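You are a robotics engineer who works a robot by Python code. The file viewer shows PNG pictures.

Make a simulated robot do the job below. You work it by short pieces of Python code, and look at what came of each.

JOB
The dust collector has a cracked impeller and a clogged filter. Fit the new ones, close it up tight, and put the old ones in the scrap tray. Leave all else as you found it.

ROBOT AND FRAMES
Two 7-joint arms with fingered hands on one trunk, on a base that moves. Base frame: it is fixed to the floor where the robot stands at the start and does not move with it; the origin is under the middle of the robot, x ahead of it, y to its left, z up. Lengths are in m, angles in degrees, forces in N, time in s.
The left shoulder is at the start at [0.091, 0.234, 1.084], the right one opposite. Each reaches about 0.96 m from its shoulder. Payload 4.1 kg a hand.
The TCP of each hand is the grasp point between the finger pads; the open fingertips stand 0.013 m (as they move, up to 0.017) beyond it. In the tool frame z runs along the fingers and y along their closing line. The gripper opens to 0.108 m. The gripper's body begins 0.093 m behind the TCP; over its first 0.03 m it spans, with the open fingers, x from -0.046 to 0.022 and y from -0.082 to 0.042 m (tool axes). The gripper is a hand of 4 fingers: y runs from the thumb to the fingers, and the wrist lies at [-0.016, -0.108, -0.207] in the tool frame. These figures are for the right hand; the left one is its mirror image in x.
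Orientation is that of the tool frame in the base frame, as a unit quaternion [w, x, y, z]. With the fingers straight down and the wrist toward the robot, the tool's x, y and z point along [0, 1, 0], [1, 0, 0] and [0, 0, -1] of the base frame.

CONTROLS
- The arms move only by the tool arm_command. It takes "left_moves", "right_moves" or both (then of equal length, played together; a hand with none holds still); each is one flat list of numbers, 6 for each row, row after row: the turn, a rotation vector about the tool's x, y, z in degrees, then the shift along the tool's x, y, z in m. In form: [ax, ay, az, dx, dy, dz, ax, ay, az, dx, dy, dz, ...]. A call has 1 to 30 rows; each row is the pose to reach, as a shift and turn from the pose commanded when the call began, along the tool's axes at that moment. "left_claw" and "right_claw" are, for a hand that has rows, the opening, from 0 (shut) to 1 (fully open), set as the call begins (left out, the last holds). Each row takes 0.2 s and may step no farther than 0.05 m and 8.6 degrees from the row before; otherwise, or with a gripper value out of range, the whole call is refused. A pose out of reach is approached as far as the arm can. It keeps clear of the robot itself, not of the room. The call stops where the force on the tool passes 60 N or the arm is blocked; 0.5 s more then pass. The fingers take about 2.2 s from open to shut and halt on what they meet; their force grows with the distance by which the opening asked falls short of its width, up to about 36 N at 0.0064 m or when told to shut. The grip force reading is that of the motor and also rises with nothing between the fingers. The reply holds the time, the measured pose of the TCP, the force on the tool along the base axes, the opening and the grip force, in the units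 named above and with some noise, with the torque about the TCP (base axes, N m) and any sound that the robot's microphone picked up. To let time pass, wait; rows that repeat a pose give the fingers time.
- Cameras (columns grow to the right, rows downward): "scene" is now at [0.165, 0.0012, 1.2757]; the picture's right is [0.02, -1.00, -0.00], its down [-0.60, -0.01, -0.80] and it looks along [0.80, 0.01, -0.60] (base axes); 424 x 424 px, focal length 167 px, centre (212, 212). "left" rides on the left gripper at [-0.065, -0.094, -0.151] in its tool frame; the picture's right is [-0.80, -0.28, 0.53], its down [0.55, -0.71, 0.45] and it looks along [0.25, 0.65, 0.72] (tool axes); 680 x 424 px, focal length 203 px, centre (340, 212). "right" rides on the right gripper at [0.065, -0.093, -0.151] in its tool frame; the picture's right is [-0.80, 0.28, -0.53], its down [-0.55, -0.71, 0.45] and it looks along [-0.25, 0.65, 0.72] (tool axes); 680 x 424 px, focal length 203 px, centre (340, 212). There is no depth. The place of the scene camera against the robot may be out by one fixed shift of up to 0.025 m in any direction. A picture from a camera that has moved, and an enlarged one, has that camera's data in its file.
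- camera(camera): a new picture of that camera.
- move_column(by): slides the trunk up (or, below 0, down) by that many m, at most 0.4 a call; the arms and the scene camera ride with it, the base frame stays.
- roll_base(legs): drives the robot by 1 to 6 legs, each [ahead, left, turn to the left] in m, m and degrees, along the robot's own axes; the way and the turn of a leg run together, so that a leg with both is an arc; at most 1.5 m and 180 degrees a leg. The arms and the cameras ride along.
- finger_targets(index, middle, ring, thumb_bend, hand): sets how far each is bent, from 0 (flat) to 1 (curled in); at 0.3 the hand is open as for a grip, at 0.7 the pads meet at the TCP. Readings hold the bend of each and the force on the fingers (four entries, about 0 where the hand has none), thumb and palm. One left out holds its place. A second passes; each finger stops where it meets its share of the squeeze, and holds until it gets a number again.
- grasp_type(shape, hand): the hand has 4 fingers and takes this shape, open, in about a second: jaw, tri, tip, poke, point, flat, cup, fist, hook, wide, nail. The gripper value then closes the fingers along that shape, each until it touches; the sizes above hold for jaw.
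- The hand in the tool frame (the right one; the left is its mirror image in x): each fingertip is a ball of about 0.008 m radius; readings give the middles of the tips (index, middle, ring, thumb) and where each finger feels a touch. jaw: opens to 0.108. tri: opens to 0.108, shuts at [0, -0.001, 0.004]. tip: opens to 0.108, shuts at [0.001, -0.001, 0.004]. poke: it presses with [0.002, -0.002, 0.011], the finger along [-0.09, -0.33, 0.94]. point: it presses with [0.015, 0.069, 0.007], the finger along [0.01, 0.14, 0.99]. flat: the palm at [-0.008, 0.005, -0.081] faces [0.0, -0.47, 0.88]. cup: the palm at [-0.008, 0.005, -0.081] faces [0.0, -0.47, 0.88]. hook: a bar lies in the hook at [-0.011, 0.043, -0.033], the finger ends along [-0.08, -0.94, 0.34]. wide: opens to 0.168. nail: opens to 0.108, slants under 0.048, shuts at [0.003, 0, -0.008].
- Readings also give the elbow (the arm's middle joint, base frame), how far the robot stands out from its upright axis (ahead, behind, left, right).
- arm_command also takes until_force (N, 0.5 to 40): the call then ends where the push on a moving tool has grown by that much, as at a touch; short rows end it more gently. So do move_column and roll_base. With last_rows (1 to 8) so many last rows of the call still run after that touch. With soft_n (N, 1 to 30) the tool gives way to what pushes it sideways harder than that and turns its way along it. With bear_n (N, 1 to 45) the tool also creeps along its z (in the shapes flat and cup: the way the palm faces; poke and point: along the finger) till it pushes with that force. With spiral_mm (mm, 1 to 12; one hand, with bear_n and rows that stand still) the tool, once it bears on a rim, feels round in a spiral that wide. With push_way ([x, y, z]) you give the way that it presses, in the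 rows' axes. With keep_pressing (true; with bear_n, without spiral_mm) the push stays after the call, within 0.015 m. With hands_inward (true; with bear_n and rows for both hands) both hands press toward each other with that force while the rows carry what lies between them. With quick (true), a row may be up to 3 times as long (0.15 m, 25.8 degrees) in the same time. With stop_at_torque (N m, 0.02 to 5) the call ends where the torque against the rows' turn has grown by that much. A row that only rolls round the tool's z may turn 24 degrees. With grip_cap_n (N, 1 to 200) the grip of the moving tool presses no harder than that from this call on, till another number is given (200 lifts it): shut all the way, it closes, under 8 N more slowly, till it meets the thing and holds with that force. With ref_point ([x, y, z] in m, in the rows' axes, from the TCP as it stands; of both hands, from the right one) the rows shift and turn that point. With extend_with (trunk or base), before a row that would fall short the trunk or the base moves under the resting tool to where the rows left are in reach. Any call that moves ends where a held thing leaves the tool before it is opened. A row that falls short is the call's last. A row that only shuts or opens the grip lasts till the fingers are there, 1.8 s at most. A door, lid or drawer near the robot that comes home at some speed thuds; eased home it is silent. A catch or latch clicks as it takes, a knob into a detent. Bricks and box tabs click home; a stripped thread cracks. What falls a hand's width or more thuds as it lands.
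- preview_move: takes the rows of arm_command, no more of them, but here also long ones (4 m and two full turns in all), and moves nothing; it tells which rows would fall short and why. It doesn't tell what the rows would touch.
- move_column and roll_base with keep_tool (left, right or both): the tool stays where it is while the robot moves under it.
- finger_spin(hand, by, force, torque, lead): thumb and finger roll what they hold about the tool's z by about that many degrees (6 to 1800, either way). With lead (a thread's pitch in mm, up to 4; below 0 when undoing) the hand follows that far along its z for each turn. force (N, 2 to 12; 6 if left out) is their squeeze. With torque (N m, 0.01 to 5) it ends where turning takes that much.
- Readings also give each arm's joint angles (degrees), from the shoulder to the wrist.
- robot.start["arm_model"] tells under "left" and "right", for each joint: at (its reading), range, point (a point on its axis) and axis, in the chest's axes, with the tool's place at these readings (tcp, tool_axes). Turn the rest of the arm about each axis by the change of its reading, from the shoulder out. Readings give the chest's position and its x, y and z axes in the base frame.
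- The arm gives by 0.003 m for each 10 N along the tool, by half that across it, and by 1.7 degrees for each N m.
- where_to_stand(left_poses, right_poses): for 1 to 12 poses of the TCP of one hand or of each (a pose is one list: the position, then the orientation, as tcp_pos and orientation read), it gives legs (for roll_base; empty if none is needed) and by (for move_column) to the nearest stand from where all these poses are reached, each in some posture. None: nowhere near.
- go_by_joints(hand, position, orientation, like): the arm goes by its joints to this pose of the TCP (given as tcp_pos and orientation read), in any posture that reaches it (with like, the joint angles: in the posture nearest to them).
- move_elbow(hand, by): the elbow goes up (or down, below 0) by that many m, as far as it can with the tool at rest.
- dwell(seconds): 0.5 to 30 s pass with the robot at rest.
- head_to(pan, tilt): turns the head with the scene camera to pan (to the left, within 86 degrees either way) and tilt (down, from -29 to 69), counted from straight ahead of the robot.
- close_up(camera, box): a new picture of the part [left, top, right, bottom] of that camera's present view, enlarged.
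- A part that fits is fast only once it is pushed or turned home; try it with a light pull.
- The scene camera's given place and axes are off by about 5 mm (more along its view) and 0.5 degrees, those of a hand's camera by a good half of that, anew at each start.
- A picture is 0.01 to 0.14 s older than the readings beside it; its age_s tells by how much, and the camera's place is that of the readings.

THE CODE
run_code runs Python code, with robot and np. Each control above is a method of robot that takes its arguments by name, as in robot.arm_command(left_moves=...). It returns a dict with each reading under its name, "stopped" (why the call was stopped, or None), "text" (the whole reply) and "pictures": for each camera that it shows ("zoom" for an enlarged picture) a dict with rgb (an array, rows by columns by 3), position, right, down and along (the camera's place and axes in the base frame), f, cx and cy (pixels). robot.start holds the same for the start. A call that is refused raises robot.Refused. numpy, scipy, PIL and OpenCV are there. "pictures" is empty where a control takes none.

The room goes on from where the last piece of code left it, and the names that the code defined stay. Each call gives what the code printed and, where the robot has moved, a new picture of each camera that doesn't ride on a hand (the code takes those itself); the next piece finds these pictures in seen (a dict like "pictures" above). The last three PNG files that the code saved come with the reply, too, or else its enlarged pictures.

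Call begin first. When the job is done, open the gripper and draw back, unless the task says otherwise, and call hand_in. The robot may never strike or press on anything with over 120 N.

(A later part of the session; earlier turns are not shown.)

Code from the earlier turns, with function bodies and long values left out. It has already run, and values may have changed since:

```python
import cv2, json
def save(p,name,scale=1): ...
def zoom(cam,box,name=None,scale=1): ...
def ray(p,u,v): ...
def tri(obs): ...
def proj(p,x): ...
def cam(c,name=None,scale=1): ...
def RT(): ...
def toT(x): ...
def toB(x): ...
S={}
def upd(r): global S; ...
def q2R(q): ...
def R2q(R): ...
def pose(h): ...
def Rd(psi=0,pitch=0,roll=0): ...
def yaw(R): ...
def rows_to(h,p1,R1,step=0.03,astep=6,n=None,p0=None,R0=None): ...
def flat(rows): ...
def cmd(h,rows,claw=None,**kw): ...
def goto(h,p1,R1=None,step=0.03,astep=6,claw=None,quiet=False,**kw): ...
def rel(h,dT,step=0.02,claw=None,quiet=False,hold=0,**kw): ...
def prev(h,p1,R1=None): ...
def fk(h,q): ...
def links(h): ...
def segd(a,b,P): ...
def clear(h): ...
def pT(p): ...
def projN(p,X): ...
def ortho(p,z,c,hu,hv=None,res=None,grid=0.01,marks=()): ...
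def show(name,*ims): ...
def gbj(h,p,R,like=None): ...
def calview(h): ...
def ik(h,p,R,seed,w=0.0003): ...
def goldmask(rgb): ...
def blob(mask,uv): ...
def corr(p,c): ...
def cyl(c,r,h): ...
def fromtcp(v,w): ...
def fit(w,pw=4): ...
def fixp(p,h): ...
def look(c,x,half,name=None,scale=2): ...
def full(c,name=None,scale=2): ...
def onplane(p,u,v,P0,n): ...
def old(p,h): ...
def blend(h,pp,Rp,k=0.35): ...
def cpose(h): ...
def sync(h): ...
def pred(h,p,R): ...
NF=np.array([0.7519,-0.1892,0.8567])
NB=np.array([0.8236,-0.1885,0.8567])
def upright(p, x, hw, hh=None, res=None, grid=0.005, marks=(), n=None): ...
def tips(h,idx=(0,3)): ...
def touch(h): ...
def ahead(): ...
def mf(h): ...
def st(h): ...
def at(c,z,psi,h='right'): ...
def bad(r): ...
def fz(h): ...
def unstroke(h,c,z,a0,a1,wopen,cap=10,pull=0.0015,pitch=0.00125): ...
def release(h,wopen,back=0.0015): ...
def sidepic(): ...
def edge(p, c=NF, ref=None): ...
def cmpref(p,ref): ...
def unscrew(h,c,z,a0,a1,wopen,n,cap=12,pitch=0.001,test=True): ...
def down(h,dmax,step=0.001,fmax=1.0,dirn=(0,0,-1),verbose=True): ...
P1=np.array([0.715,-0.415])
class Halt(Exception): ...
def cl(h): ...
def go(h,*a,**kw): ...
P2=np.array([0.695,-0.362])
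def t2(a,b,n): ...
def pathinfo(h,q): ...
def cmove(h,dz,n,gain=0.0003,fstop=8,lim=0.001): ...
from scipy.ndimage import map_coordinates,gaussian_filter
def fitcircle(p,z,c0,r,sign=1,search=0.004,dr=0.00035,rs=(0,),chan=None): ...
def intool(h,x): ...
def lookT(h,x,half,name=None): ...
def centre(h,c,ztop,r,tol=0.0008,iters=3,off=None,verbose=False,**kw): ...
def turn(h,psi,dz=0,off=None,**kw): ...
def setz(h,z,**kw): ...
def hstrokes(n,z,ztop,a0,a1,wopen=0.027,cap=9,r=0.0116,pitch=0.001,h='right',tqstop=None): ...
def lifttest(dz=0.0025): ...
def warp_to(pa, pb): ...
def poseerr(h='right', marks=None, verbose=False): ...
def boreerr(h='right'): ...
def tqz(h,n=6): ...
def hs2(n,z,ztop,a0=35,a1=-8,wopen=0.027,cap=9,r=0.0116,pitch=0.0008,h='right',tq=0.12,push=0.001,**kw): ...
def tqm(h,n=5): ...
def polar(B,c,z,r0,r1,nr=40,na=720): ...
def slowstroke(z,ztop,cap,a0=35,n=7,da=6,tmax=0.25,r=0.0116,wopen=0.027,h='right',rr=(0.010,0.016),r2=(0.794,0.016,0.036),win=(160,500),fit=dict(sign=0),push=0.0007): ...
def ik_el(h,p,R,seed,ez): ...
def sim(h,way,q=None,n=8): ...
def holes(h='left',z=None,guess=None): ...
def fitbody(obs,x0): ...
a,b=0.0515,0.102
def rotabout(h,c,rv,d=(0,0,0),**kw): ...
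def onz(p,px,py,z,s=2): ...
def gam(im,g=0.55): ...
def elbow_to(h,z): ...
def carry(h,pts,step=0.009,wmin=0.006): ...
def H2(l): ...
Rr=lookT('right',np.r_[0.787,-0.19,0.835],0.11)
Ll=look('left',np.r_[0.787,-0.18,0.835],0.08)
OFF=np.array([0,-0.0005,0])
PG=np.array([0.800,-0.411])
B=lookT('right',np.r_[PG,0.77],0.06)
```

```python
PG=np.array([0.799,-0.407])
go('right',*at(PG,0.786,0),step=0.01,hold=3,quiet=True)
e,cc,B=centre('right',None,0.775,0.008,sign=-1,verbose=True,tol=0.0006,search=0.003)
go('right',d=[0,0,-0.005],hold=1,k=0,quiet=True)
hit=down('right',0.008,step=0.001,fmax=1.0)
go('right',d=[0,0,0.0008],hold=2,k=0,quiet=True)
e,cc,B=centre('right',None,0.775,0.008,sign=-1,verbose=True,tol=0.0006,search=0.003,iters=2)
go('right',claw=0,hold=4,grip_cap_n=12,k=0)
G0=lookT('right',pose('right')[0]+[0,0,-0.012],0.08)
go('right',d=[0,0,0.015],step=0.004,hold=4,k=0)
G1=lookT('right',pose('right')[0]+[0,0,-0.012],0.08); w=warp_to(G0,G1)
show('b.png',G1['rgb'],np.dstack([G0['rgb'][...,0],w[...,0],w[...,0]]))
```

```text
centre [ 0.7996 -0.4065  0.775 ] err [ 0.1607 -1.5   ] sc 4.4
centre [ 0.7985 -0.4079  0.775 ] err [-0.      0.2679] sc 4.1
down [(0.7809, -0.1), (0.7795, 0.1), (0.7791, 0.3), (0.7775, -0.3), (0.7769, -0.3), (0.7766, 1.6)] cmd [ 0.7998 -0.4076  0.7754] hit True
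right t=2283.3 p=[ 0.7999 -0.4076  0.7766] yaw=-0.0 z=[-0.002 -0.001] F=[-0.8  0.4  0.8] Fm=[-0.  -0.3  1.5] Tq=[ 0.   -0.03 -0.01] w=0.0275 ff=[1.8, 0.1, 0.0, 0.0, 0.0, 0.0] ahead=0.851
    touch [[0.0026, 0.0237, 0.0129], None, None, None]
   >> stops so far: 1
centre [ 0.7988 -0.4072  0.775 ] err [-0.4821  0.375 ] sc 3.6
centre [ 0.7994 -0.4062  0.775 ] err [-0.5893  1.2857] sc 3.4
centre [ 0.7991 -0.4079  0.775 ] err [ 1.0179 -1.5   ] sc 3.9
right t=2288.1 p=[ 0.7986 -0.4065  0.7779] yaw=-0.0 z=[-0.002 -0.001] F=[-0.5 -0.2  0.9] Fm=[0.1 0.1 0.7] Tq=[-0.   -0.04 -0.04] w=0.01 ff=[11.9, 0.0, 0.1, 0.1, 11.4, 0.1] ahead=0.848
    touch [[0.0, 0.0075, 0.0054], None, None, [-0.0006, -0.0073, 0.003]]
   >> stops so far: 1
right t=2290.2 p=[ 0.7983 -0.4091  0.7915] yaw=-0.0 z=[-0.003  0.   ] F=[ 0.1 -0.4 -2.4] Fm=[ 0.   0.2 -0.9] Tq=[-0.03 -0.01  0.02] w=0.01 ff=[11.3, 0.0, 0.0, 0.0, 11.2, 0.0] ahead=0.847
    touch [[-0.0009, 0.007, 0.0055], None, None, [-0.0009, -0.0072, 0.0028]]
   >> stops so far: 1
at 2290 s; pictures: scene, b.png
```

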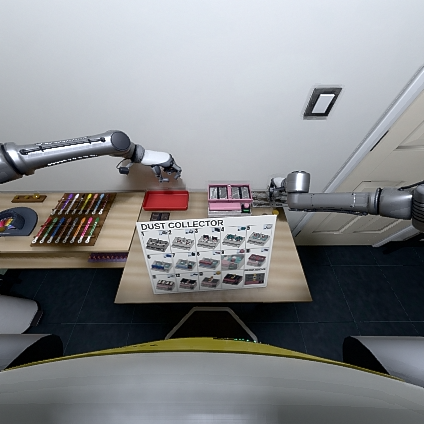

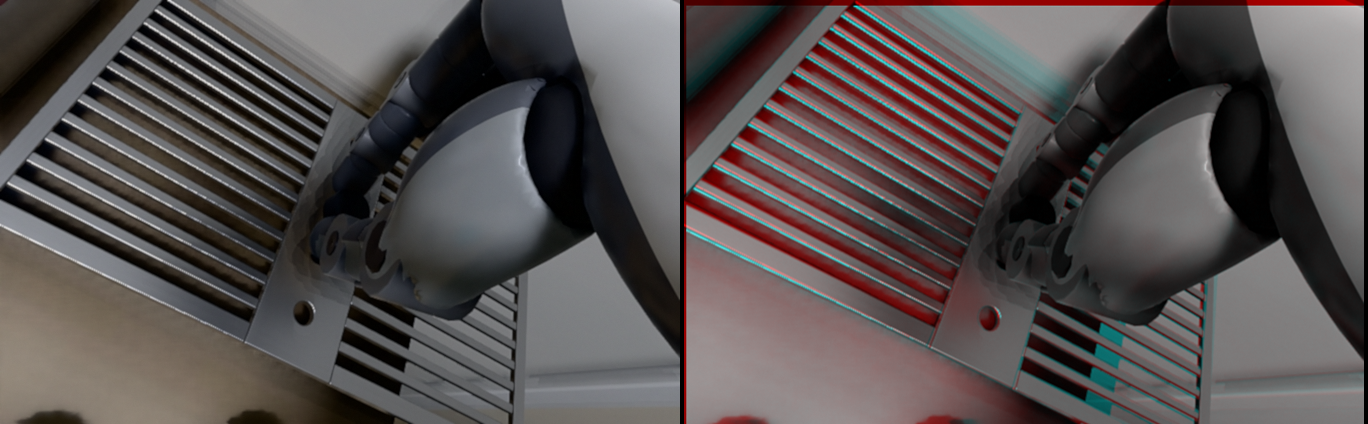

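```python
ok=carry('right',[(0.798,-0.410,0.84,0),(0.796,-0.408,0.893,0),(0.79,-0.30,0.893,0),(0.788,-0.189,0.888,0.5)],step=0.012,wmin=0.005)
go('right',hold=3); clear('right')
G1=lookT('right',pose('right')[0]+[0,0,-0.012],0.08); w=warp_to(G0,G1)
Ll=look('left',np.r_[0.787,-0.16,0.86],0.08); Rr=G1
show('c.png',np.dstack([G0['rgb'][...,0],w[...,0],w[...,0]]))
show('a.png',cv2.resize(gam(Ll['rgb'],0.7),None,fx=2,fy=2,interpolation=cv2.INTER_CUBIC)); show('b.png',cv2.resize(gam(Rr['rgb'],0.7),None,fx=2,fy=2,interpolation=cv2.INTER_CUBIC))
```

```text
[ 0.7988 -0.411   0.8416] 0.01 [11.3, 0.1, 0.1, 0.1, 11.1, 0.1] ([-0.0001, 0.0073, 0.0049], [-0.0017, -0.0078, 0.0033]) board 0.20 ahead 0.847
[ 0.7952 -0.4079  0.8936] 0.01 [11.3, 0.0, 0.1, 0.1, 11.2, 0.0] ([-0.0001, 0.0065, 0.0047], [-0.0015, -0.0083, 0.0027]) board 0.22 ahead 0.844
[ 0.7901 -0.2994  0.8933] 0.01 [11.2, 0.1, 0.0, 0.0, 11.2, 0.0] ([0.0, 0.0069, 0.0051], [-0.0008, -0.0072, 0.0027]) board 0.16 ahead 0.838
[ 0.7872 -0.1891  0.8854] 0.01 [11.4, 0.1, 0.0, 0.0, 11.3, 0.0] ([0.0, 0.0062, 0.0045], [-0.0014, -0.0076, 0.0029]) board 0.14 ahead 0.835
right t=2299.7 p=[ 0.7873 -0.1891  0.8853] yaw=0.3 z=[ 0.002 -0.006] F=[-0.1 -0.6 -1. ] Fm=[-0.1 -0.  -0.9] Tq=[-0.01  0.01  0.  ] w=0.01 ff=[11.3, 0.1, 0.1, 0.0, 11.2, 0.0] ahead=0.835
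    touch [[0.0002, 0.0068, 0.0048], None, None, [-0.0008, -0.0079, 0.0029]]
   >> stops so far: 1
right q [67.6, 41.2, -90.6, 100.3, 31.0, -64.0, 93.4] elb [ 0.52 -0.49  1.19] wr [ 0.68 -0.2   1.1 ] board d: upper 0.25 fore 0.14 hand 0.17
at 2300 s; pictures: scene, c.png, a.png, b.png
```

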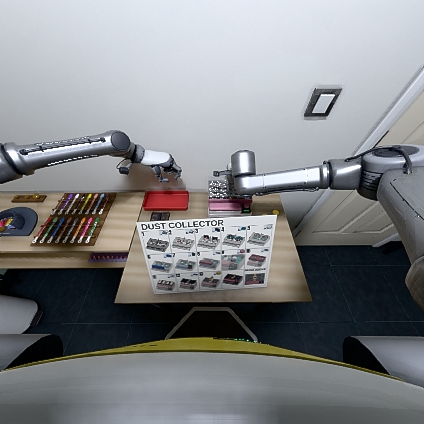

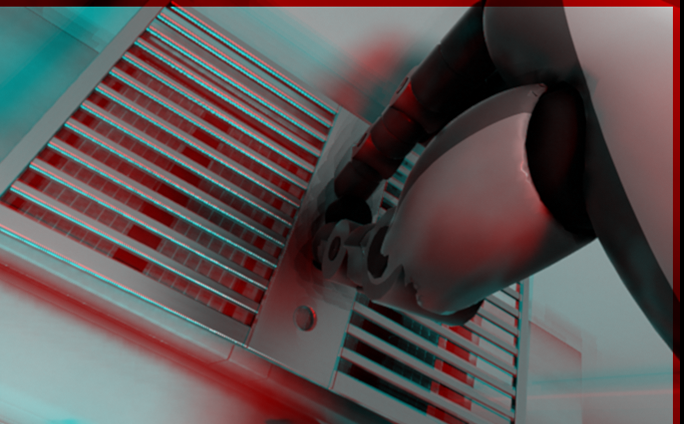

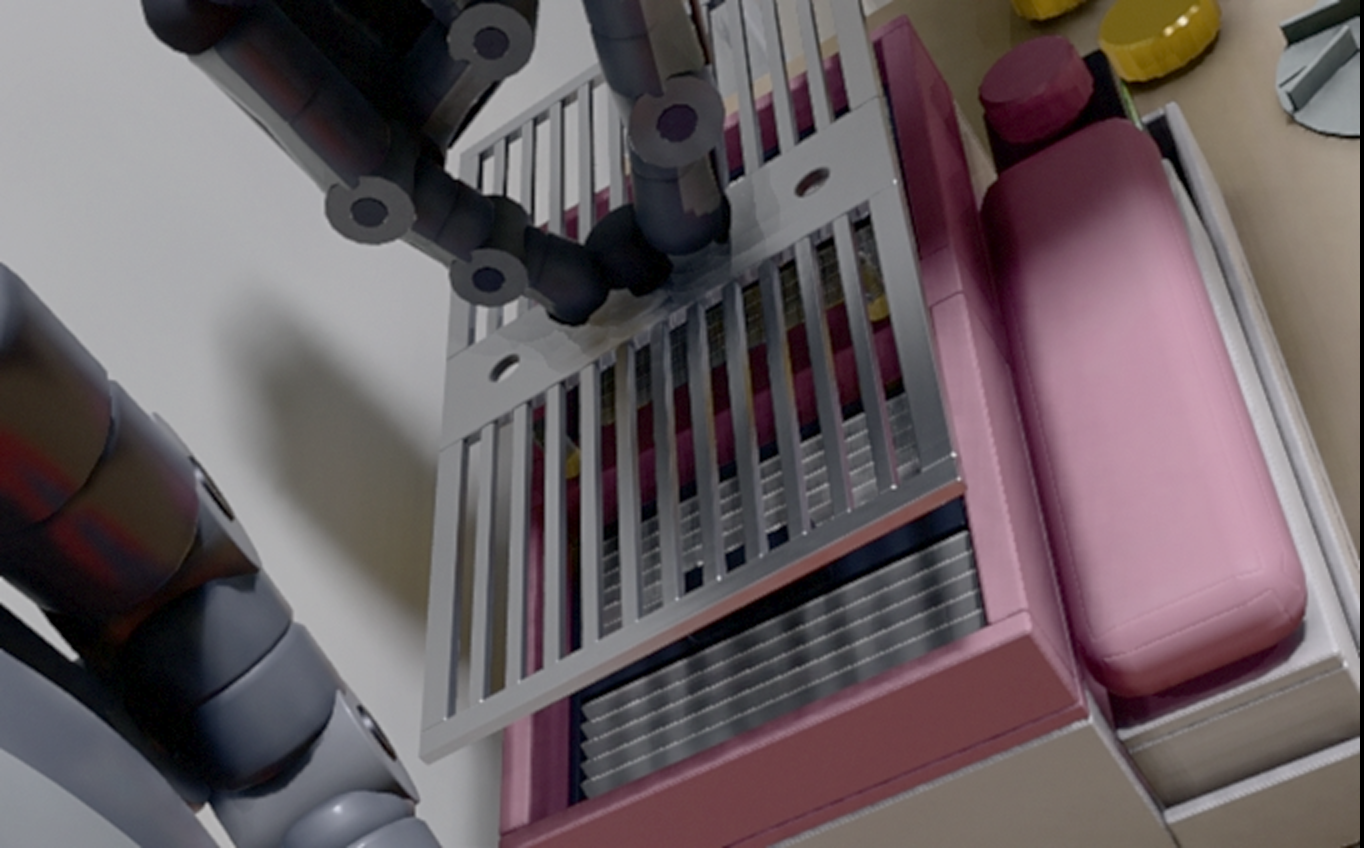

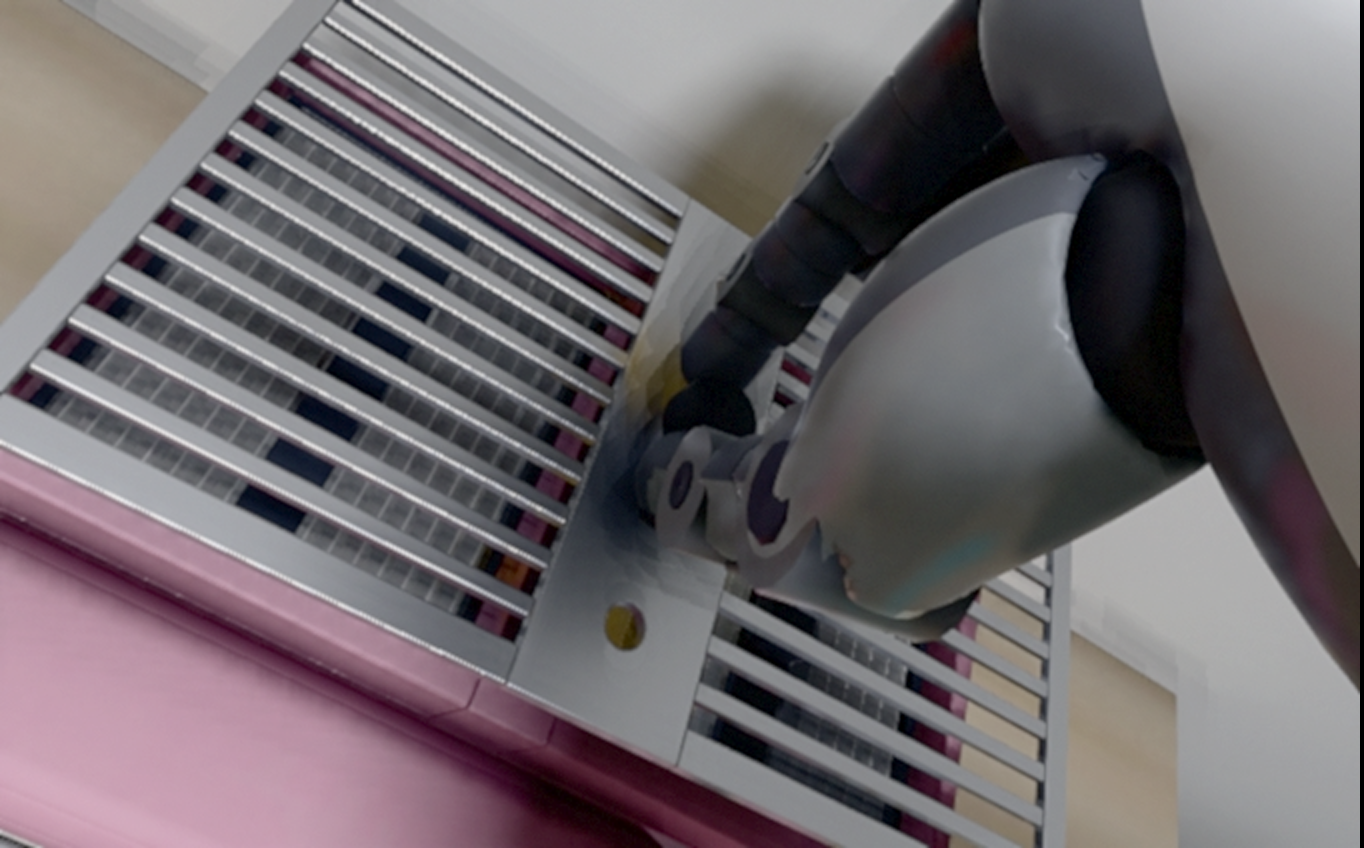

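```python
obsL=H2([(Ll,(-0.0358,0,0),(812,182)),(Ll,(0.0358,0,0),(505,368)),(Ll,(-a,b,0),(962,478)),(Ll,(a,b,0),(418,750)),(Ll,(-a,0.016,0),(896,184)),(Ll,(-a,-0.016,0),(881,97)),(Ll,(a,0.016,0),(440,452))])
obsR=H2([(Rr,(-0.0358,0,0),(625,627)),(Rr,(-a,0.016,0),(508,683)),(Rr,(-a,-0.016,0),(678,765)),(Rr,(a,0.016,0),(691,199))])
for nm,o in (('both',obsL+obsR),('L',obsL),('R',obsR)):
    x,res_=fitbody(o,[0.787,-0.189,0.87,0,0,0]); print(nm,x[:3],np.degrees(x[3:]).round(2),res_)
print('L frame',[onz(Ll,*p,0.8415)[:2] for p in ((1033,622),(499,845),(907,15))])
print('R bar front-left',onz(Rr,474,706,0.8415)[:2],onz(Rr,549,742,0.8415)[:2])
show('a.png',gam(ortho(Rr,0.8415,[0.76,-0.189],0.04,0.04),0.7),gam(ortho(Ll,0.8545,[0.787,-0.189],0.05,0.04,marks=[NF[:2],NB[:2]]),0.7))
```

```text
both [ 0.7869 -0.1908  0.8695] [0.6  1.01 1.84] [ 0.7  0.2  0.8 -0.6 -0.4 -0.1  0.7 -0.2  0.6 -0.   0.   0.   0.8 -0.7
  0.4 -0.9  0.1 -0.6  0.1 -0.9  0.  -0.8]
L [ 0.7868 -0.1886  0.8709] [0.74 0.93 2.18] [ 0.3  0.3 -0.  -0.1 -0.2 -0.2  0.1  0.3  0.3 -0.1 -0.4  0.1 -0.1 -0.2]
R [ 0.7861 -0.191   0.8696] [0.97 1.35 1.61] [ 0.2 -0.1 -0.1  0.1 -0.1  0.  -0.   0. ]
L frame [array([ 0.7346, -0.0868]), array([ 0.8385, -0.0875]), array([ 0.7377, -0.2884])]
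R bar front-left [ 0.7358 -0.1822] [ 0.7361 -0.1978]
at 2300 s; pictures: a.png
```

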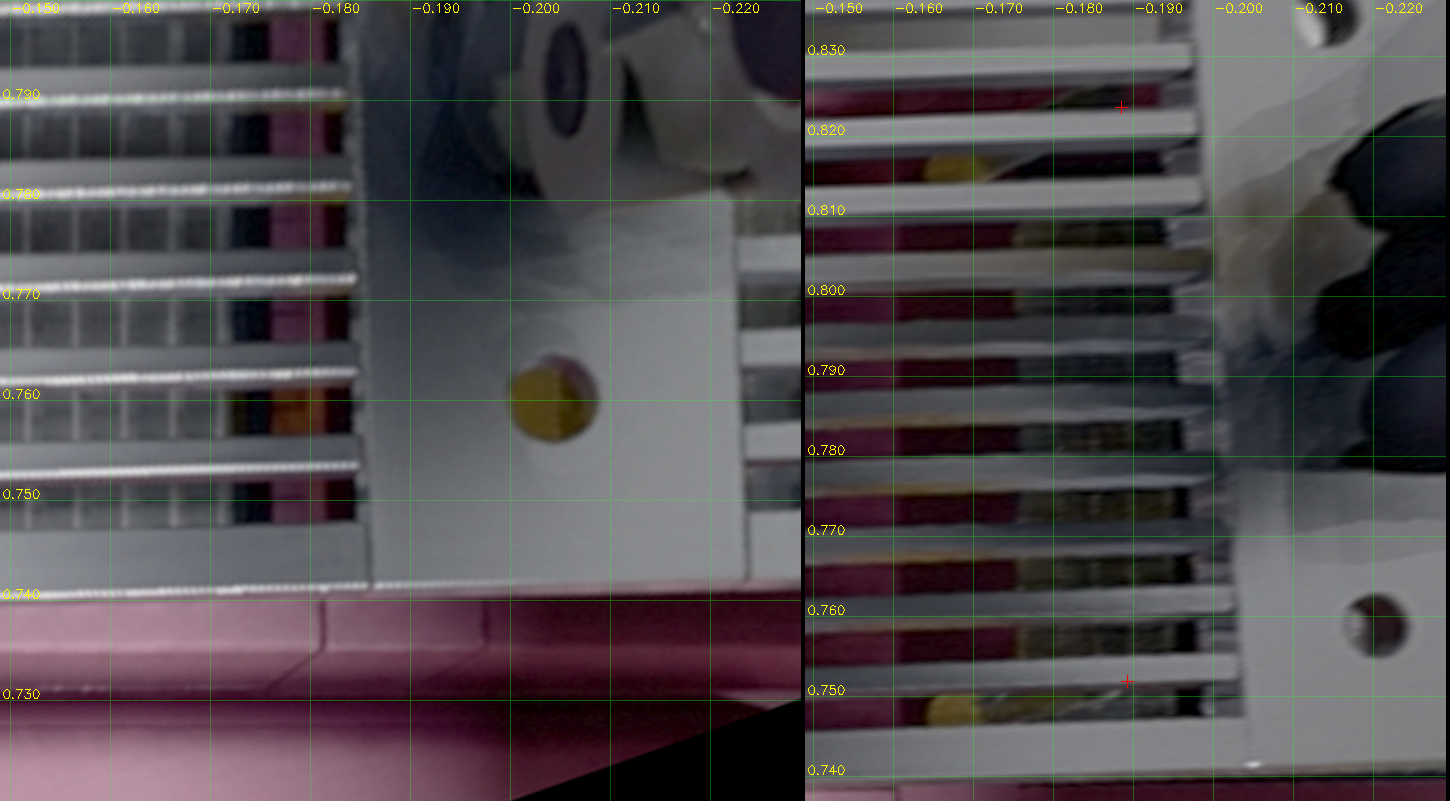

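```python
rotabout('right',[0.7865,-0.191,0.8695],[-0.7,-1.1,-1.25],[0.0007,0.0026,-0.010],step=0.005,hold=3,k=0)
Rr=lookT('right',np.r_[0.752,-0.189,0.855],0.03); Ll=look('left',np.r_[0.787,-0.189,0.856],0.04)
z=pose('right')[0][2]-0.0158
show('a.png',gam(ortho(Rr,z,[0.752,-0.189],0.025),0.7),gam(ortho(Ll,z,[0.787,-0.189],0.05,0.035),0.7)); print(z)
```

```text
right t=2301.4 p=[ 0.7876 -0.1856  0.8774] yaw=-0.7 z=[ 0.022 -0.016] F=[ 0.1  0.6 -0.9] Fm=[-0.1  0.3 -1. ] Tq=[ 0.01 -0.    0.01] w=0.01 ff=[11.3, 0.0, 0.0, 0.0, 11.2, 0.1] ahead=0.834
    touch [[-0.0007, 0.0074, 0.005], None, None, [-0.0009, -0.0079, 0.0026]]
   >> stops so far: 1
0.8615999999999999
at 2301 s; pictures: scene, a.png
```

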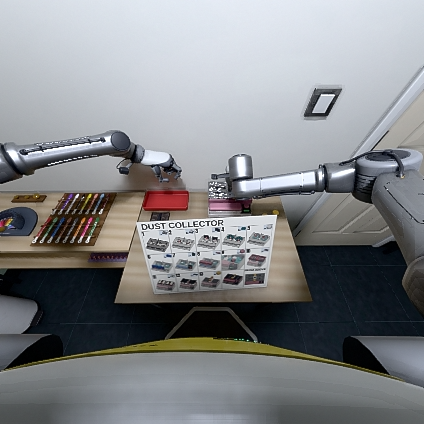

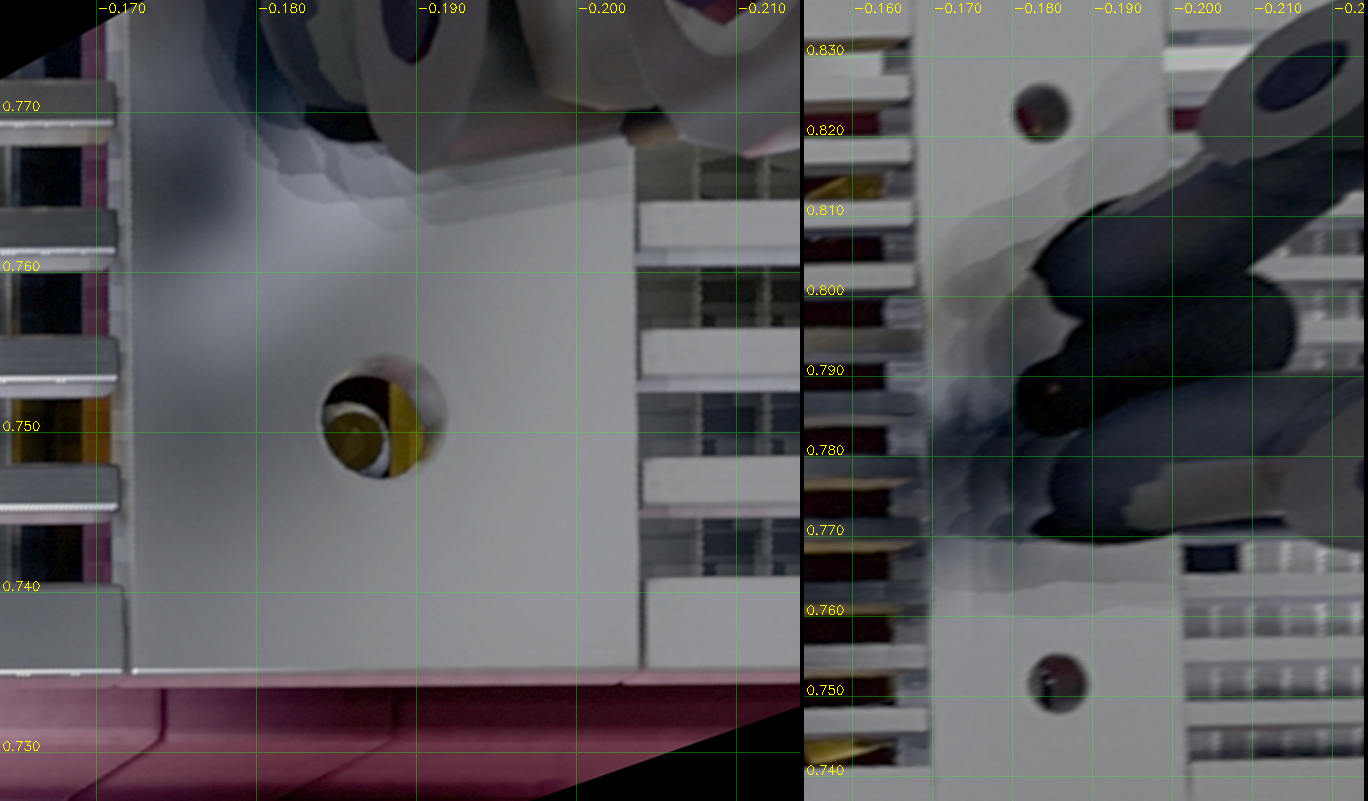

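```python
rotabout('right',[0.751,-0.188,0.861],[0,0,-0.6],[0.0005,-0.0008,-0.001],hold=2,k=0,quiet=True)
hit=down('right',0.020,step=0.001,fmax=1.4)
Rr=lookT('right',np.r_[0.752,-0.189,0.85],0.04); Ll=look('left',np.r_[0.787,-0.16,0.845],0.08)
show('a.png',gam(Rr['rgb'],0.7),gam(Ll['rgb'],0.7))
```

```text
down [(0.8656, -0.2), (0.8641, -0.3), (0.8641, -0.2), (0.8616, -0.4), (0.8612, -0.4), (0.8598, -0.0), (0.8596, 1.3), (0.8594, 2.7)] cmd [ 0.7885 -0.1875  0.8575] hit True
right t=2323.6 p=[ 0.7896 -0.1873  0.8594] yaw=-1.1 z=[ 0.022 -0.016] F=[0.1 0.4 1.5] Fm=[-0.4  0.2  2. ] Tq=[0.01 0.03 0.01] w=0.0101 ff=[11.8, 0.0, 0.1, 0.0, 11.8, 0.1] ahead=0.835
    touch [[-0.0006, 0.0067, 0.0054], None, None, [-0.0008, -0.0076, 0.0025]]
   >> stops so far: 1
at 2324 s; pictures: scene, a.png
```

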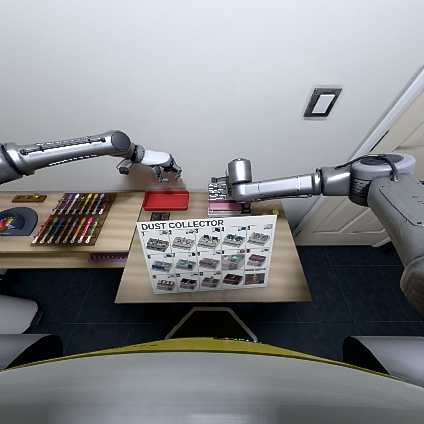

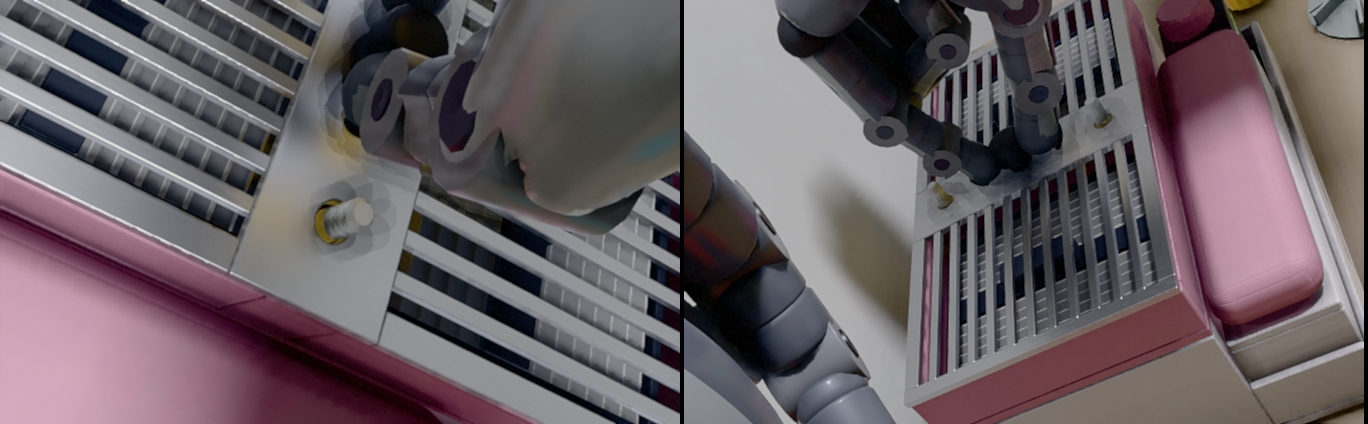

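```python
go('right',claw=0.023/0.108,hold=2,k=0)
go('right',d=[0,0,0.03],step=0.006,hold=0,k=0,quiet=True)
print(P1,P2)
go('right',np.r_[0.75,-0.30,0.89],Rd(0),step=0.025,hold=0,claw=0.041/0.108,quiet=True)
go('right',*at(P2,0.85,0),step=0.025,hold=0,quiet=True)
go('right',*at(P2,0.80,0),step=0.012,hold=3); clear('right')
B=lookT('right',np.r_[P2[:2],0.7725],0.05)
f=fitcircle(B,0.7725,P2,0.0145,sign=0,search=0.006,rs=(-0.001,-0.0005,0,0.0005,0.001)); print(f)
show('b.png',B['rgb'],ortho(B,0.7725,P2,0.03,marks=[np.r_[f[0][:2],f[1]]]))
```

```text
right t=2325.5 p=[ 0.7886 -0.1867  0.8597] yaw=-1.2 z=[ 0.018 -0.017] F=[ 1.  -0.2  3.2] Fm=[0.1 0.3 3.4] Tq=[0.05 0.06 0.03] w=0.0219 ff=[1.2, 0.0, 0.0, 0.0, 6.0, 0.0] ahead=0.834
    touch [[-0.0002, 0.0071, 0.0038], None, None, [0.0028, -0.0188, 0.0104]]
   >> stops so far: 1
[ 0.715 -0.415] [ 0.695 -0.362]
right t=2331.6 p=[ 0.6939 -0.3618  0.7998] yaw=-0.3 z=[-0.001  0.004] F=[-0.2  1.1 -0.6] Fm=[-0.3 -0.2  0.4] Tq=[ 0.02 -0.   -0.02] w=0.0382 ff=[0.1, 0.1, 0.0, 0.0, 0.0, 0.0] ahead=0.809
   >> stops so far: 1
right q [49.8, 60.9, -92.5, 108.4, 11.4, -50.9, 97.6] elb [ 0.41 -0.62  1.17] wr [ 0.58 -0.38  1.01] board d: upper 0.35 fore 0.10 hand 0.10
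(array([ 0.6938, -0.3608,  0.7725]), 0.0145, np.float32(4.1623707))
at 2332 s; pictures: scene, b.png
```

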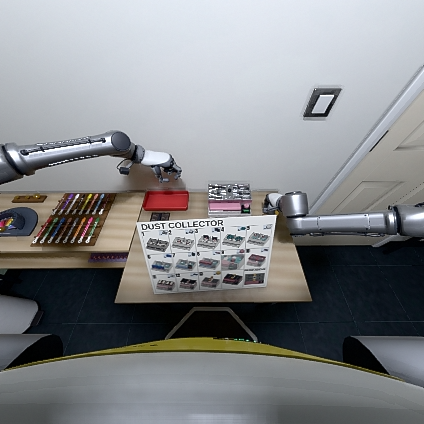

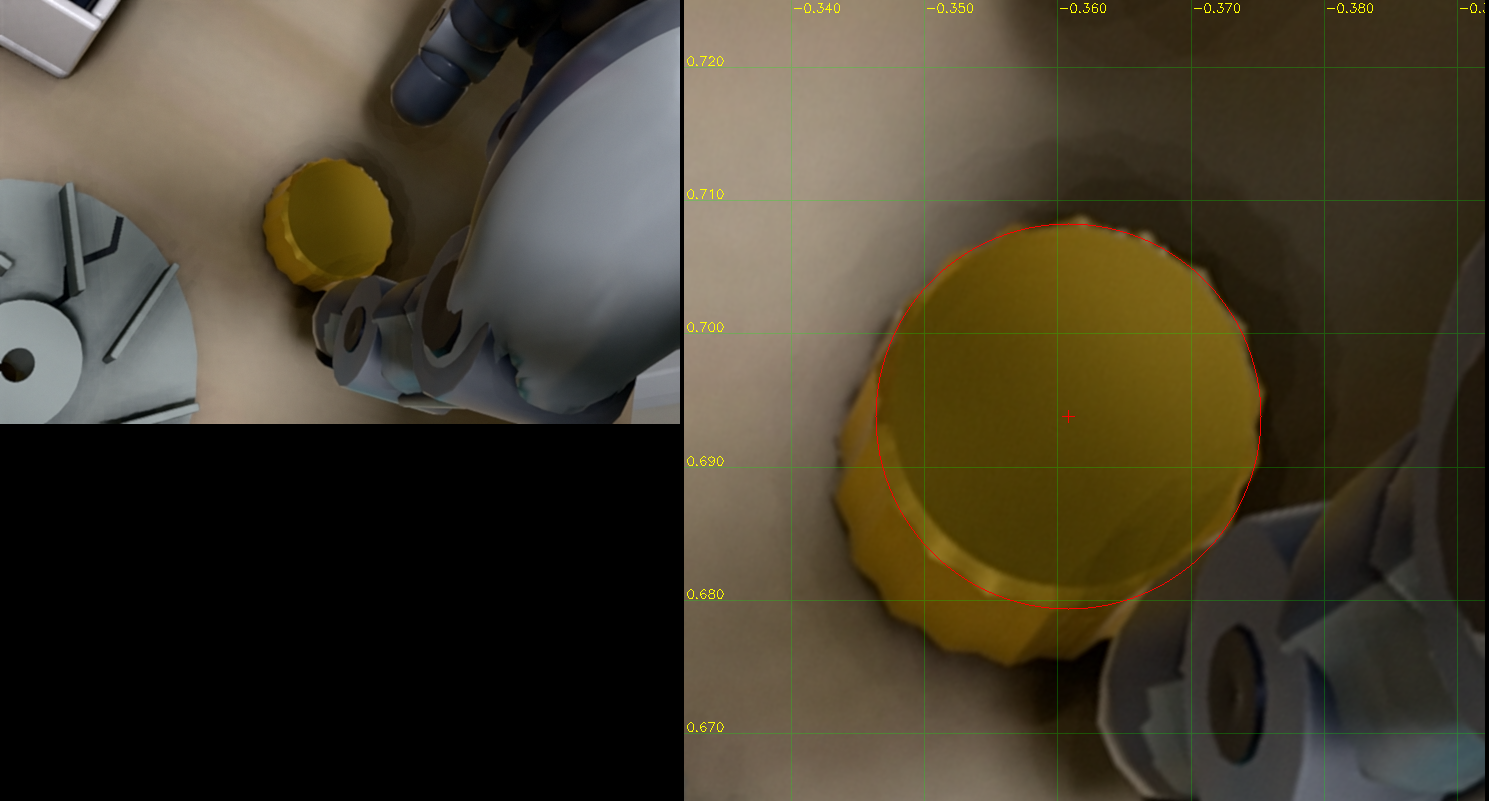

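```python
def goldfit(B,ztop,c0,search=0.004,r=0.0148,hgt=0.011):
    f=B['rgb'].astype(np.float32); s=f.sum(-1)/3+10
    g=gaussian_filter(np.clip(((f[...,0]+f[...,1])/2-f[...,2])/s,0.35,0.85),0.8)
    c0=np.array(c0[:2],float); d=c0-B['position'][:2]; a0=np.arctan2(d[1],d[0])
    af=a0+np.radians(np.linspace(-90,90,37)); an=a0+np.pi+np.radians(np.linspace(-90,90,37))
    E=np.r_[np.c_[np.cos(af),np.sin(af),0*af],np.c_[np.cos(an),np.sin(an),0*an]]; Z=np.r_[np.full(37,-0.0012),np.full(37,-hgt)]
    W=np.r_[np.ones(37),np.full(37,0.5)]
    for s_,n in ((search,17),(search/7,9)):
        o=np.linspace(-s_,s_,n); C=np.array([[c0[0]+i,c0[1]+j,ztop] for i in o for j in o]); v=[]
        for rr in (r-0.0006,r+0.0006):
            X=C[:,None,:]+E*rr; X[...,2]+=Z; x,y=projN(B,X); v.append(map_coordinates(g,[y-0.5,x-0.5],order=1,mode='nearest'))
        sc=((v[0]-v[1])*W).mean(1); i=sc.argmax(); c0=C[i,:2]
    return C[i],sc[i]
def gcentre(h,ztop,tol=0.0008,iters=3,verbose=False,search=0.004):
    for i in range(iters+1):
        P,R=pose(h); B=lookT(h,np.r_[P[:2],ztop],0.028)
        cc,sc=goldfit(B,ztop,P+R@OFF,search); err=(cc-P-R@OFF)[:2]
        if verbose: print('gc',cc,(err*1000).round(1),'%.2f'%sc)
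        if np.linalg.norm(err)<tol or i==iters: break
        go(h,d=np.r_[err*0.8,0],hold=3,k=0,quiet=True)
    return err,cc,B
print(goldfit(B,0.7725,P2))
go('right',*at([0.6945,-0.3615],0.783,15),step=0.01,hold=3,claw=0.040/0.108,quiet=True); clear('right')
e,cc,B=gcentre('right',0.7725,verbose=True)
hit=down('right',0.012,step=0.0012,fmax=1.0)
go('right',d=[0,0,0.0008],hold=2,k=0,quiet=True)
e,cc,B=gcentre('right',0.7725,verbose=True,iters=2)
show('b.png',B['rgb'],ortho(B,0.7725,cc,0.03,marks=[np.r_[cc[:2],0.0135]]+[np.r_[x[:2],0.008] for x in tips('right')]))
```

```text
(array([ 0.6944, -0.3612,  0.7725]), np.float64(0.20976192121570175))
right q [50.0, 61.7, -94.8, 103.6, 9.1, -36.0, 87.1] elb [ 0.41 -0.63  1.17] wr [ 0.59 -0.41  0.99] board d: upper 0.35 fore 0.13 hand 0.13
gc [ 0.6933 -0.3617  0.7725] [-0.2  0.6] 0.27
down [(0.7793, -0.4), (0.7775, -0.2), (0.7772, -0.2), (0.7771, -0.3), (0.7764, 0.0), (0.7755, -0.3), (0.7723, 0.8), (0.7723, 2.4)] cmd [ 0.6947 -0.3617  0.771 ] hit True
right t=2341.3 p=[ 0.6953 -0.3613  0.7723] yaw=15.2 z=[-0.     0.003] F=[-0.9  0.3  1.9] Fm=[-0.1  0.5  2.7] Tq=[ 0.01  0.09 -0.01] w=0.0398 ff=[0.6, 0.0, 0.0, 0.0, 2.6, 0.0] ahead=0.809
    touch [[0.003, 0.0298, 0.0125], None, None, [0.0024, -0.0318, 0.0127]]
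   >> stops so far: 1
gc [ 0.6936 -0.3611  0.7725] [-1.5  0.5] 0.25
gc [ 0.694  -0.3625  0.7725] [0.8 0.2] 0.26
gc [ 0.694  -0.3603  0.7725] [-0.1 -0. ] 0.28
at 2345 s; pictures: scene, b.png
```

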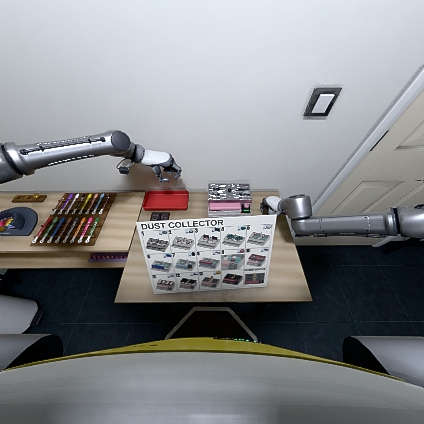

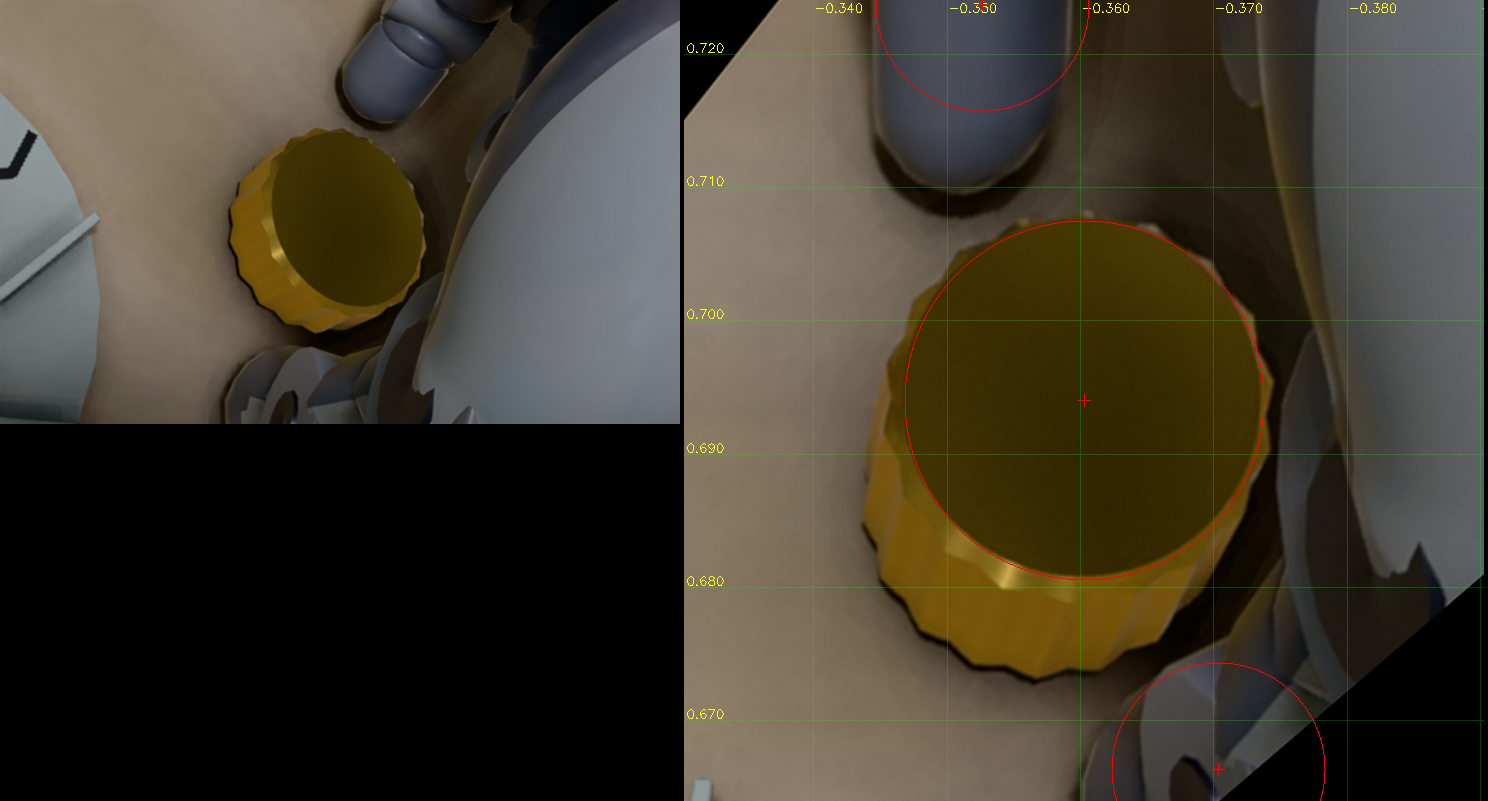

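```python
go('right',claw=0,hold=4,grip_cap_n=10,k=0)
e,cc,G0=gcentre('right',0.7725,verbose=True,iters=0); NO=intool('right',cc); print('in tool',NO)
go('right',d=[0,0,0.02],step=0.005,hold=3,k=0)
G1=lookT('right',pose('right')[0],0.028); w=warp_to(G0,G1)
show('b.png',gam(G1['rgb'],0.7),gam(np.dstack([G0['rgb'][...,0],w[...,0],w[...,0]]),0.7))
go('right',np.r_[0.74,-0.35,0.90],Rd(10),step=0.02,hold=1); clear('right')
print(S['robot x, y, heading'],toT(np.r_[S['robot x, y, heading'][:2],0]),S['chest position'],S['trunk travel left (down, up)'])
```

```text
right t=2347.1 p=[ 0.6942 -0.3606  0.7729] yaw=15.2 z=[-0.     0.003] F=[-0.8 -0.9  1.3] Fm=[ 0.5 -0.1  2.2] Tq=[ 0.03 -0.06  0.01] w=0.0236 ff=[12.0, 0.0, 0.1, 0.0, 9.7, 0.0] ahead=0.809
    touch [[0.0018, 0.0144, 0.0055], None, None, [-0.0009, -0.0137, 0.0021]]
   >> stops so far: 1
gc [ 0.6933 -0.3606  0.7725] [-0.5  0.1] 0.19
in tool [ 0.0003 -0.0009  0.0004]
right t=2349.0 p=[ 0.6944 -0.362   0.792 ] yaw=15.2 z=[-0.001  0.001] F=[-0.2 -1.2 -0.4] Fm=[ 0.1 -0.1 -0.4] Tq=[-0.03  0.03  0.  ] w=0.0227 ff=[9.6, 0.0, 0.1, 0.0, 9.6, 0.1] ahead=0.810
    touch [[0.0004, 0.0129, 0.0037], None, None, [-0.0009, -0.0136, 0.0015]]
   >> stops so far: 1
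right t=2350.9 p=[ 0.74   -0.3519  0.899 ] yaw=10.1 z=[-0.    -0.003] F=[ 0.1 -0.   0.3] Fm=[ 0.1 -0.   0.3] Tq=[0.04 0.02 0.03] w=0.0227 ff=[9.6, 0.0, 0.1, 0.1, 9.5, 0.0] ahead=0.809
    touch [[0.001, 0.0151, 0.0031], None, None, [-0.0011, -0.014, 0.0016]]
   >> stops so far: 1
right q [67.4, 66.5, -98.1, 113.0, 27.5, -44.0, 85.0] elb [ 0.44 -0.62  1.26] wr [ 0.63 -0.39  1.11] board d: upper 0.37 fore 0.16 hand 0.16
[0.1195, -0.0691, 13.9] [ 0.0986 -0.0966  0.    ] [0.1234, -0.0689, 1.2668] [-0.781, 0.159]
at 2351 s; pictures: scene, b.png
```

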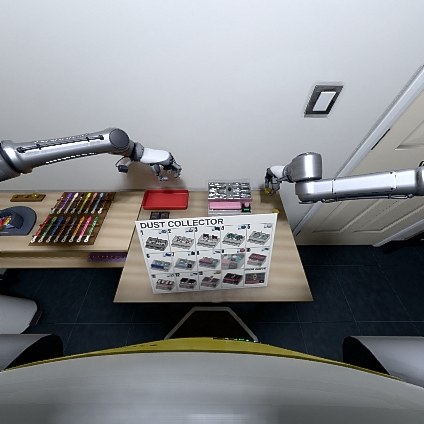

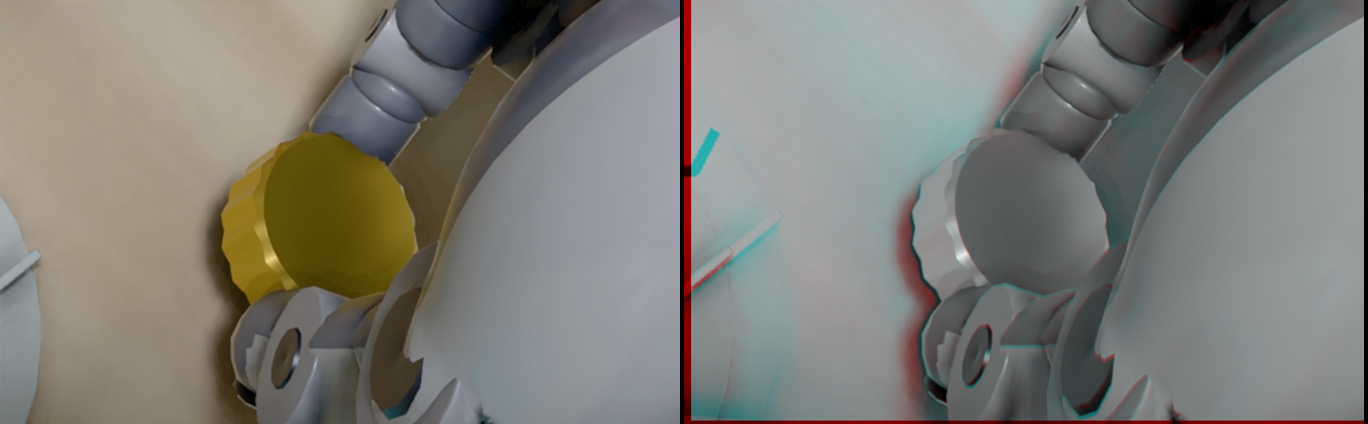

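```python
upd(robot.move_column(by=0.085)); print(S['stopped'])
upd(robot.roll_base(legs=[[0,0.097,0]])); print(S['stopped'])
sync('left'); sync('right'); st('right'); clear('right'); clear('left')
print(toT(np.r_[S['robot x, y, heading'][:2],0]),S['robot x, y, heading'],S['chest position'])
for ez in (1.33,1.28,1.22):
    print('--',ez)
    sim('right',[(0.78,-0.22,0.92,-10),ez,(0.79,-0.20,0.90,-33),(0.8236,-0.1885,0.862,-33),(0.8236,-0.1885,0.862,-73)])
```

```text
None
None
right t=2354.1 p=[ 0.7416 -0.2526  0.9832] yaw=10.1 z=[-0.002 -0.004] F=[-0.2  0.   0. ] Fm=[-0.2  0.   0. ] Tq=[ 0.01 -0.    0.01] w=0.0227 ff=[9.7, 0.0, 0.0, 0.1, 9.6, 0.1] ahead=0.807
    touch [[0.0011, 0.0132, 0.0032], None, None, [-0.0011, -0.0137, 0.0019]]
   >> stops so far: 1
right q [67.4, 66.6, -97.9, 113.2, 27.7, -44.2, 84.7] elb [ 0.44 -0.53  1.34] wr [ 0.63 -0.29  1.19] board d: upper 0.38 fore 0.20 hand 0.17
left q [63.0, 60.1, -70.3, 98.8, 110.7, -36.9, -40.0] elb [0.46 0.5  1.31] wr [0.73 0.31 1.22] board d: upper 0.43 fore 0.35 hand 0.26
[0.0962 0.0001 0.    ] [0.0932, 0.024, 13.7] [0.1008, 0.0271, 1.3489]
-- 1.33
(0.78, -0.22, 0.92, -10) [ 63.  52. -95. 100.  27. -58. 101.] err 0.0000 elb [ 0.48 -0.46  1.27] board 0.17 jump 2
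 elbow [  76.   51. -114.  100.   27.  -50.  115.] [ 0.51 -0.44  1.33]
(0.79, -0.2, 0.9, -33) [  74.   41. -110.   94.   39.  -66.  128.] err 0.0000 elb [ 0.53 -0.39  1.3 ] board 0.18 jump 2
(0.8236, -0.1885, 0.862, -33) [  72.   34. -111.   81.   40.  -61.  125.] err 0.0000 elb [ 0.54 -0.35  1.27] board 0.18 jump 2
(0.8236, -0.1885, 0.862, -73) [  71.   23. -102.   64.   60.  -82.  142.] err 0.0000 elb [ 0.55 -0.28  1.24] board 0.18 jump 3
-- 1.28
(0.78, -0.22, 0.92, -10) [ 63.  52. -95. 100.  27. -58. 101.] err 0.0000 elb [ 0.48 -0.46  1.27] board 0.17 jump 2
 elbow [ 65.  52. -98. 100.  27. -57. 103.] [ 0.49 -0.46  1.28]
(0.79, -0.2, 0.9, -33) [ 64.  42. -95.  93.  33. -74. 118.] err 0.0000 elb [ 0.51 -0.41  1.25] board 0.17 jump 2
(0.8236, -0.1885, 0.862, -33) [ 63.  35. -96.  80.  34. -68. 116.] err 0.0000 elb [ 0.52 -0.37  1.22] board 0.15 jump 2
(0.8236, -0.1885, 0.862, -73) [ 63.  23. -87.  63.  48. -89. 136.] err 0.0000 elb [ 0.53 -0.29  1.2 ] board 0.15 jump 3
-- 1.22
(0.78, -0.22, 0.92, -10) [ 63.  52. -95. 100.  27. -58. 101.] err 0.0000 elb [ 0.48 -0.46  1.27] board 0.17 jump 2
 elbow [ 53.  50. -80.  99.  25. -63.  91.] [ 0.46 -0.47  1.22]
(0.79, -0.2, 0.9, -33) [ 53.  39. -78.  92.  26. -80. 107.] err 0.0000 elb [ 0.48 -0.41  1.18] board 0.13 jump 2
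(0.8236, -0.1885, 0.862, -33) [ 53.  33. -79.  78.  26. -73. 105.] err 0.0000 elb [ 0.49 -0.37  1.17] board 0.12 jump 2
(0.8236, -0.1885, 0.862, -73) [ 56.  19. -71.  60.  33. -94. 128.] err 0.0000 elb [ 0.51 -0.28  1.15] board 0.11 jump 3
at 2354 s; pictures: scene
```

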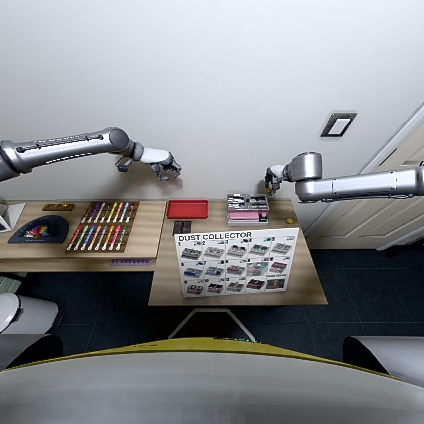

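```python
go('left',np.r_[0.75,0.12,0.90],Rd(-75,-12),hold=0,quiet=True); clear('left')
go('right',np.r_[0.78,-0.22,0.92],Rd(-10),step=0.02,hold=0,quiet=True); elbow_to('right',1.30)
go('right',np.r_[0.80,-0.195,0.895],Rd(-40),step=0.02,astep=4,hold=1); clear('right')
OFF=np.array([NO[0],NO[1],0])
go('right',*at(NB,0.88,-40),step=0.008,hold=3); clear('right')
B=lookT('right',np.r_[NB[:2],0.866],0.035); L=look('left',np.r_[NB[:2],0.866],0.03)
show('b.png',gam(upright(B,np.r_[NB[:2],0.866],0.03,marks=[np.r_[NB[:2],0.8545]]),0.7),gam(upright(L,np.r_[NB[:2],0.866],0.03,marks=[np.r_[NB[:2],0.8545]]),0.7))
```

```text
left q [55.1, 48.3, -74.4, 89.0, 105.1, -29.5, -45.4] elb [0.48 0.46 1.23] wr [0.72 0.27 1.08] board d: upper 0.37 fore 0.26 hand 0.25
right q [69.5, 51.9, -105.0, 101.1, 25.9, -54.9, 109.0] elb [ 0.5  -0.46  1.3 ] wr [ 0.67 -0.22  1.13] board d: upper 0.32 fore 0.17 hand 0.17
right t=2361.2 p=[ 0.8008 -0.1959  0.8944] yaw=-40.0 z=[-0.009  0.001] F=[-0.8  0.2 -0.7] Fm=[-0.8  0.2 -0.7] Tq=[-0.   -0.01  0.  ] w=0.0227 ff=[9.5, 0.0, 0.0, 0.0, 9.5, 0.1] ahead=0.845
    touch [[0.0004, 0.0144, 0.0026], None, None, [-0.0005, -0.0133, 0.0016]]
   >> stops so far: 1
right q [68.2, 38.8, -99.6, 89.8, 39.1, -74.5, 125.6] elb [ 0.53 -0.39  1.26] wr [ 0.71 -0.14  1.1 ] board d: upper 0.25 fore 0.18 hand 0.20
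right t=2363.1 p=[ 0.8235 -0.1878  0.8806] yaw=-40.0 z=[0.001 0.004] F=[-0.3 -0.7 -0.5] Fm=[-0.1 -0.1 -0.9] Tq=[ 0.    0.01 -0.01] w=0.0227 ff=[9.5, 0.0, 0.1, 0.1, 9.4, 0.1] ahead=0.868
    touch [[0.0009, 0.0133, 0.003], None, None, [-0.001, -0.015, 0.0017]]
   >> stops so far: 1
right q [68.5, 35.1, -100.6, 82.6, 40.3, -71.2, 124.1] elb [ 0.54 -0.36  1.25] wr [ 0.73 -0.13  1.09] board d: upper 0.23 fore 0.18 hand 0.22
at 2363 s; pictures: scene, b.png
```

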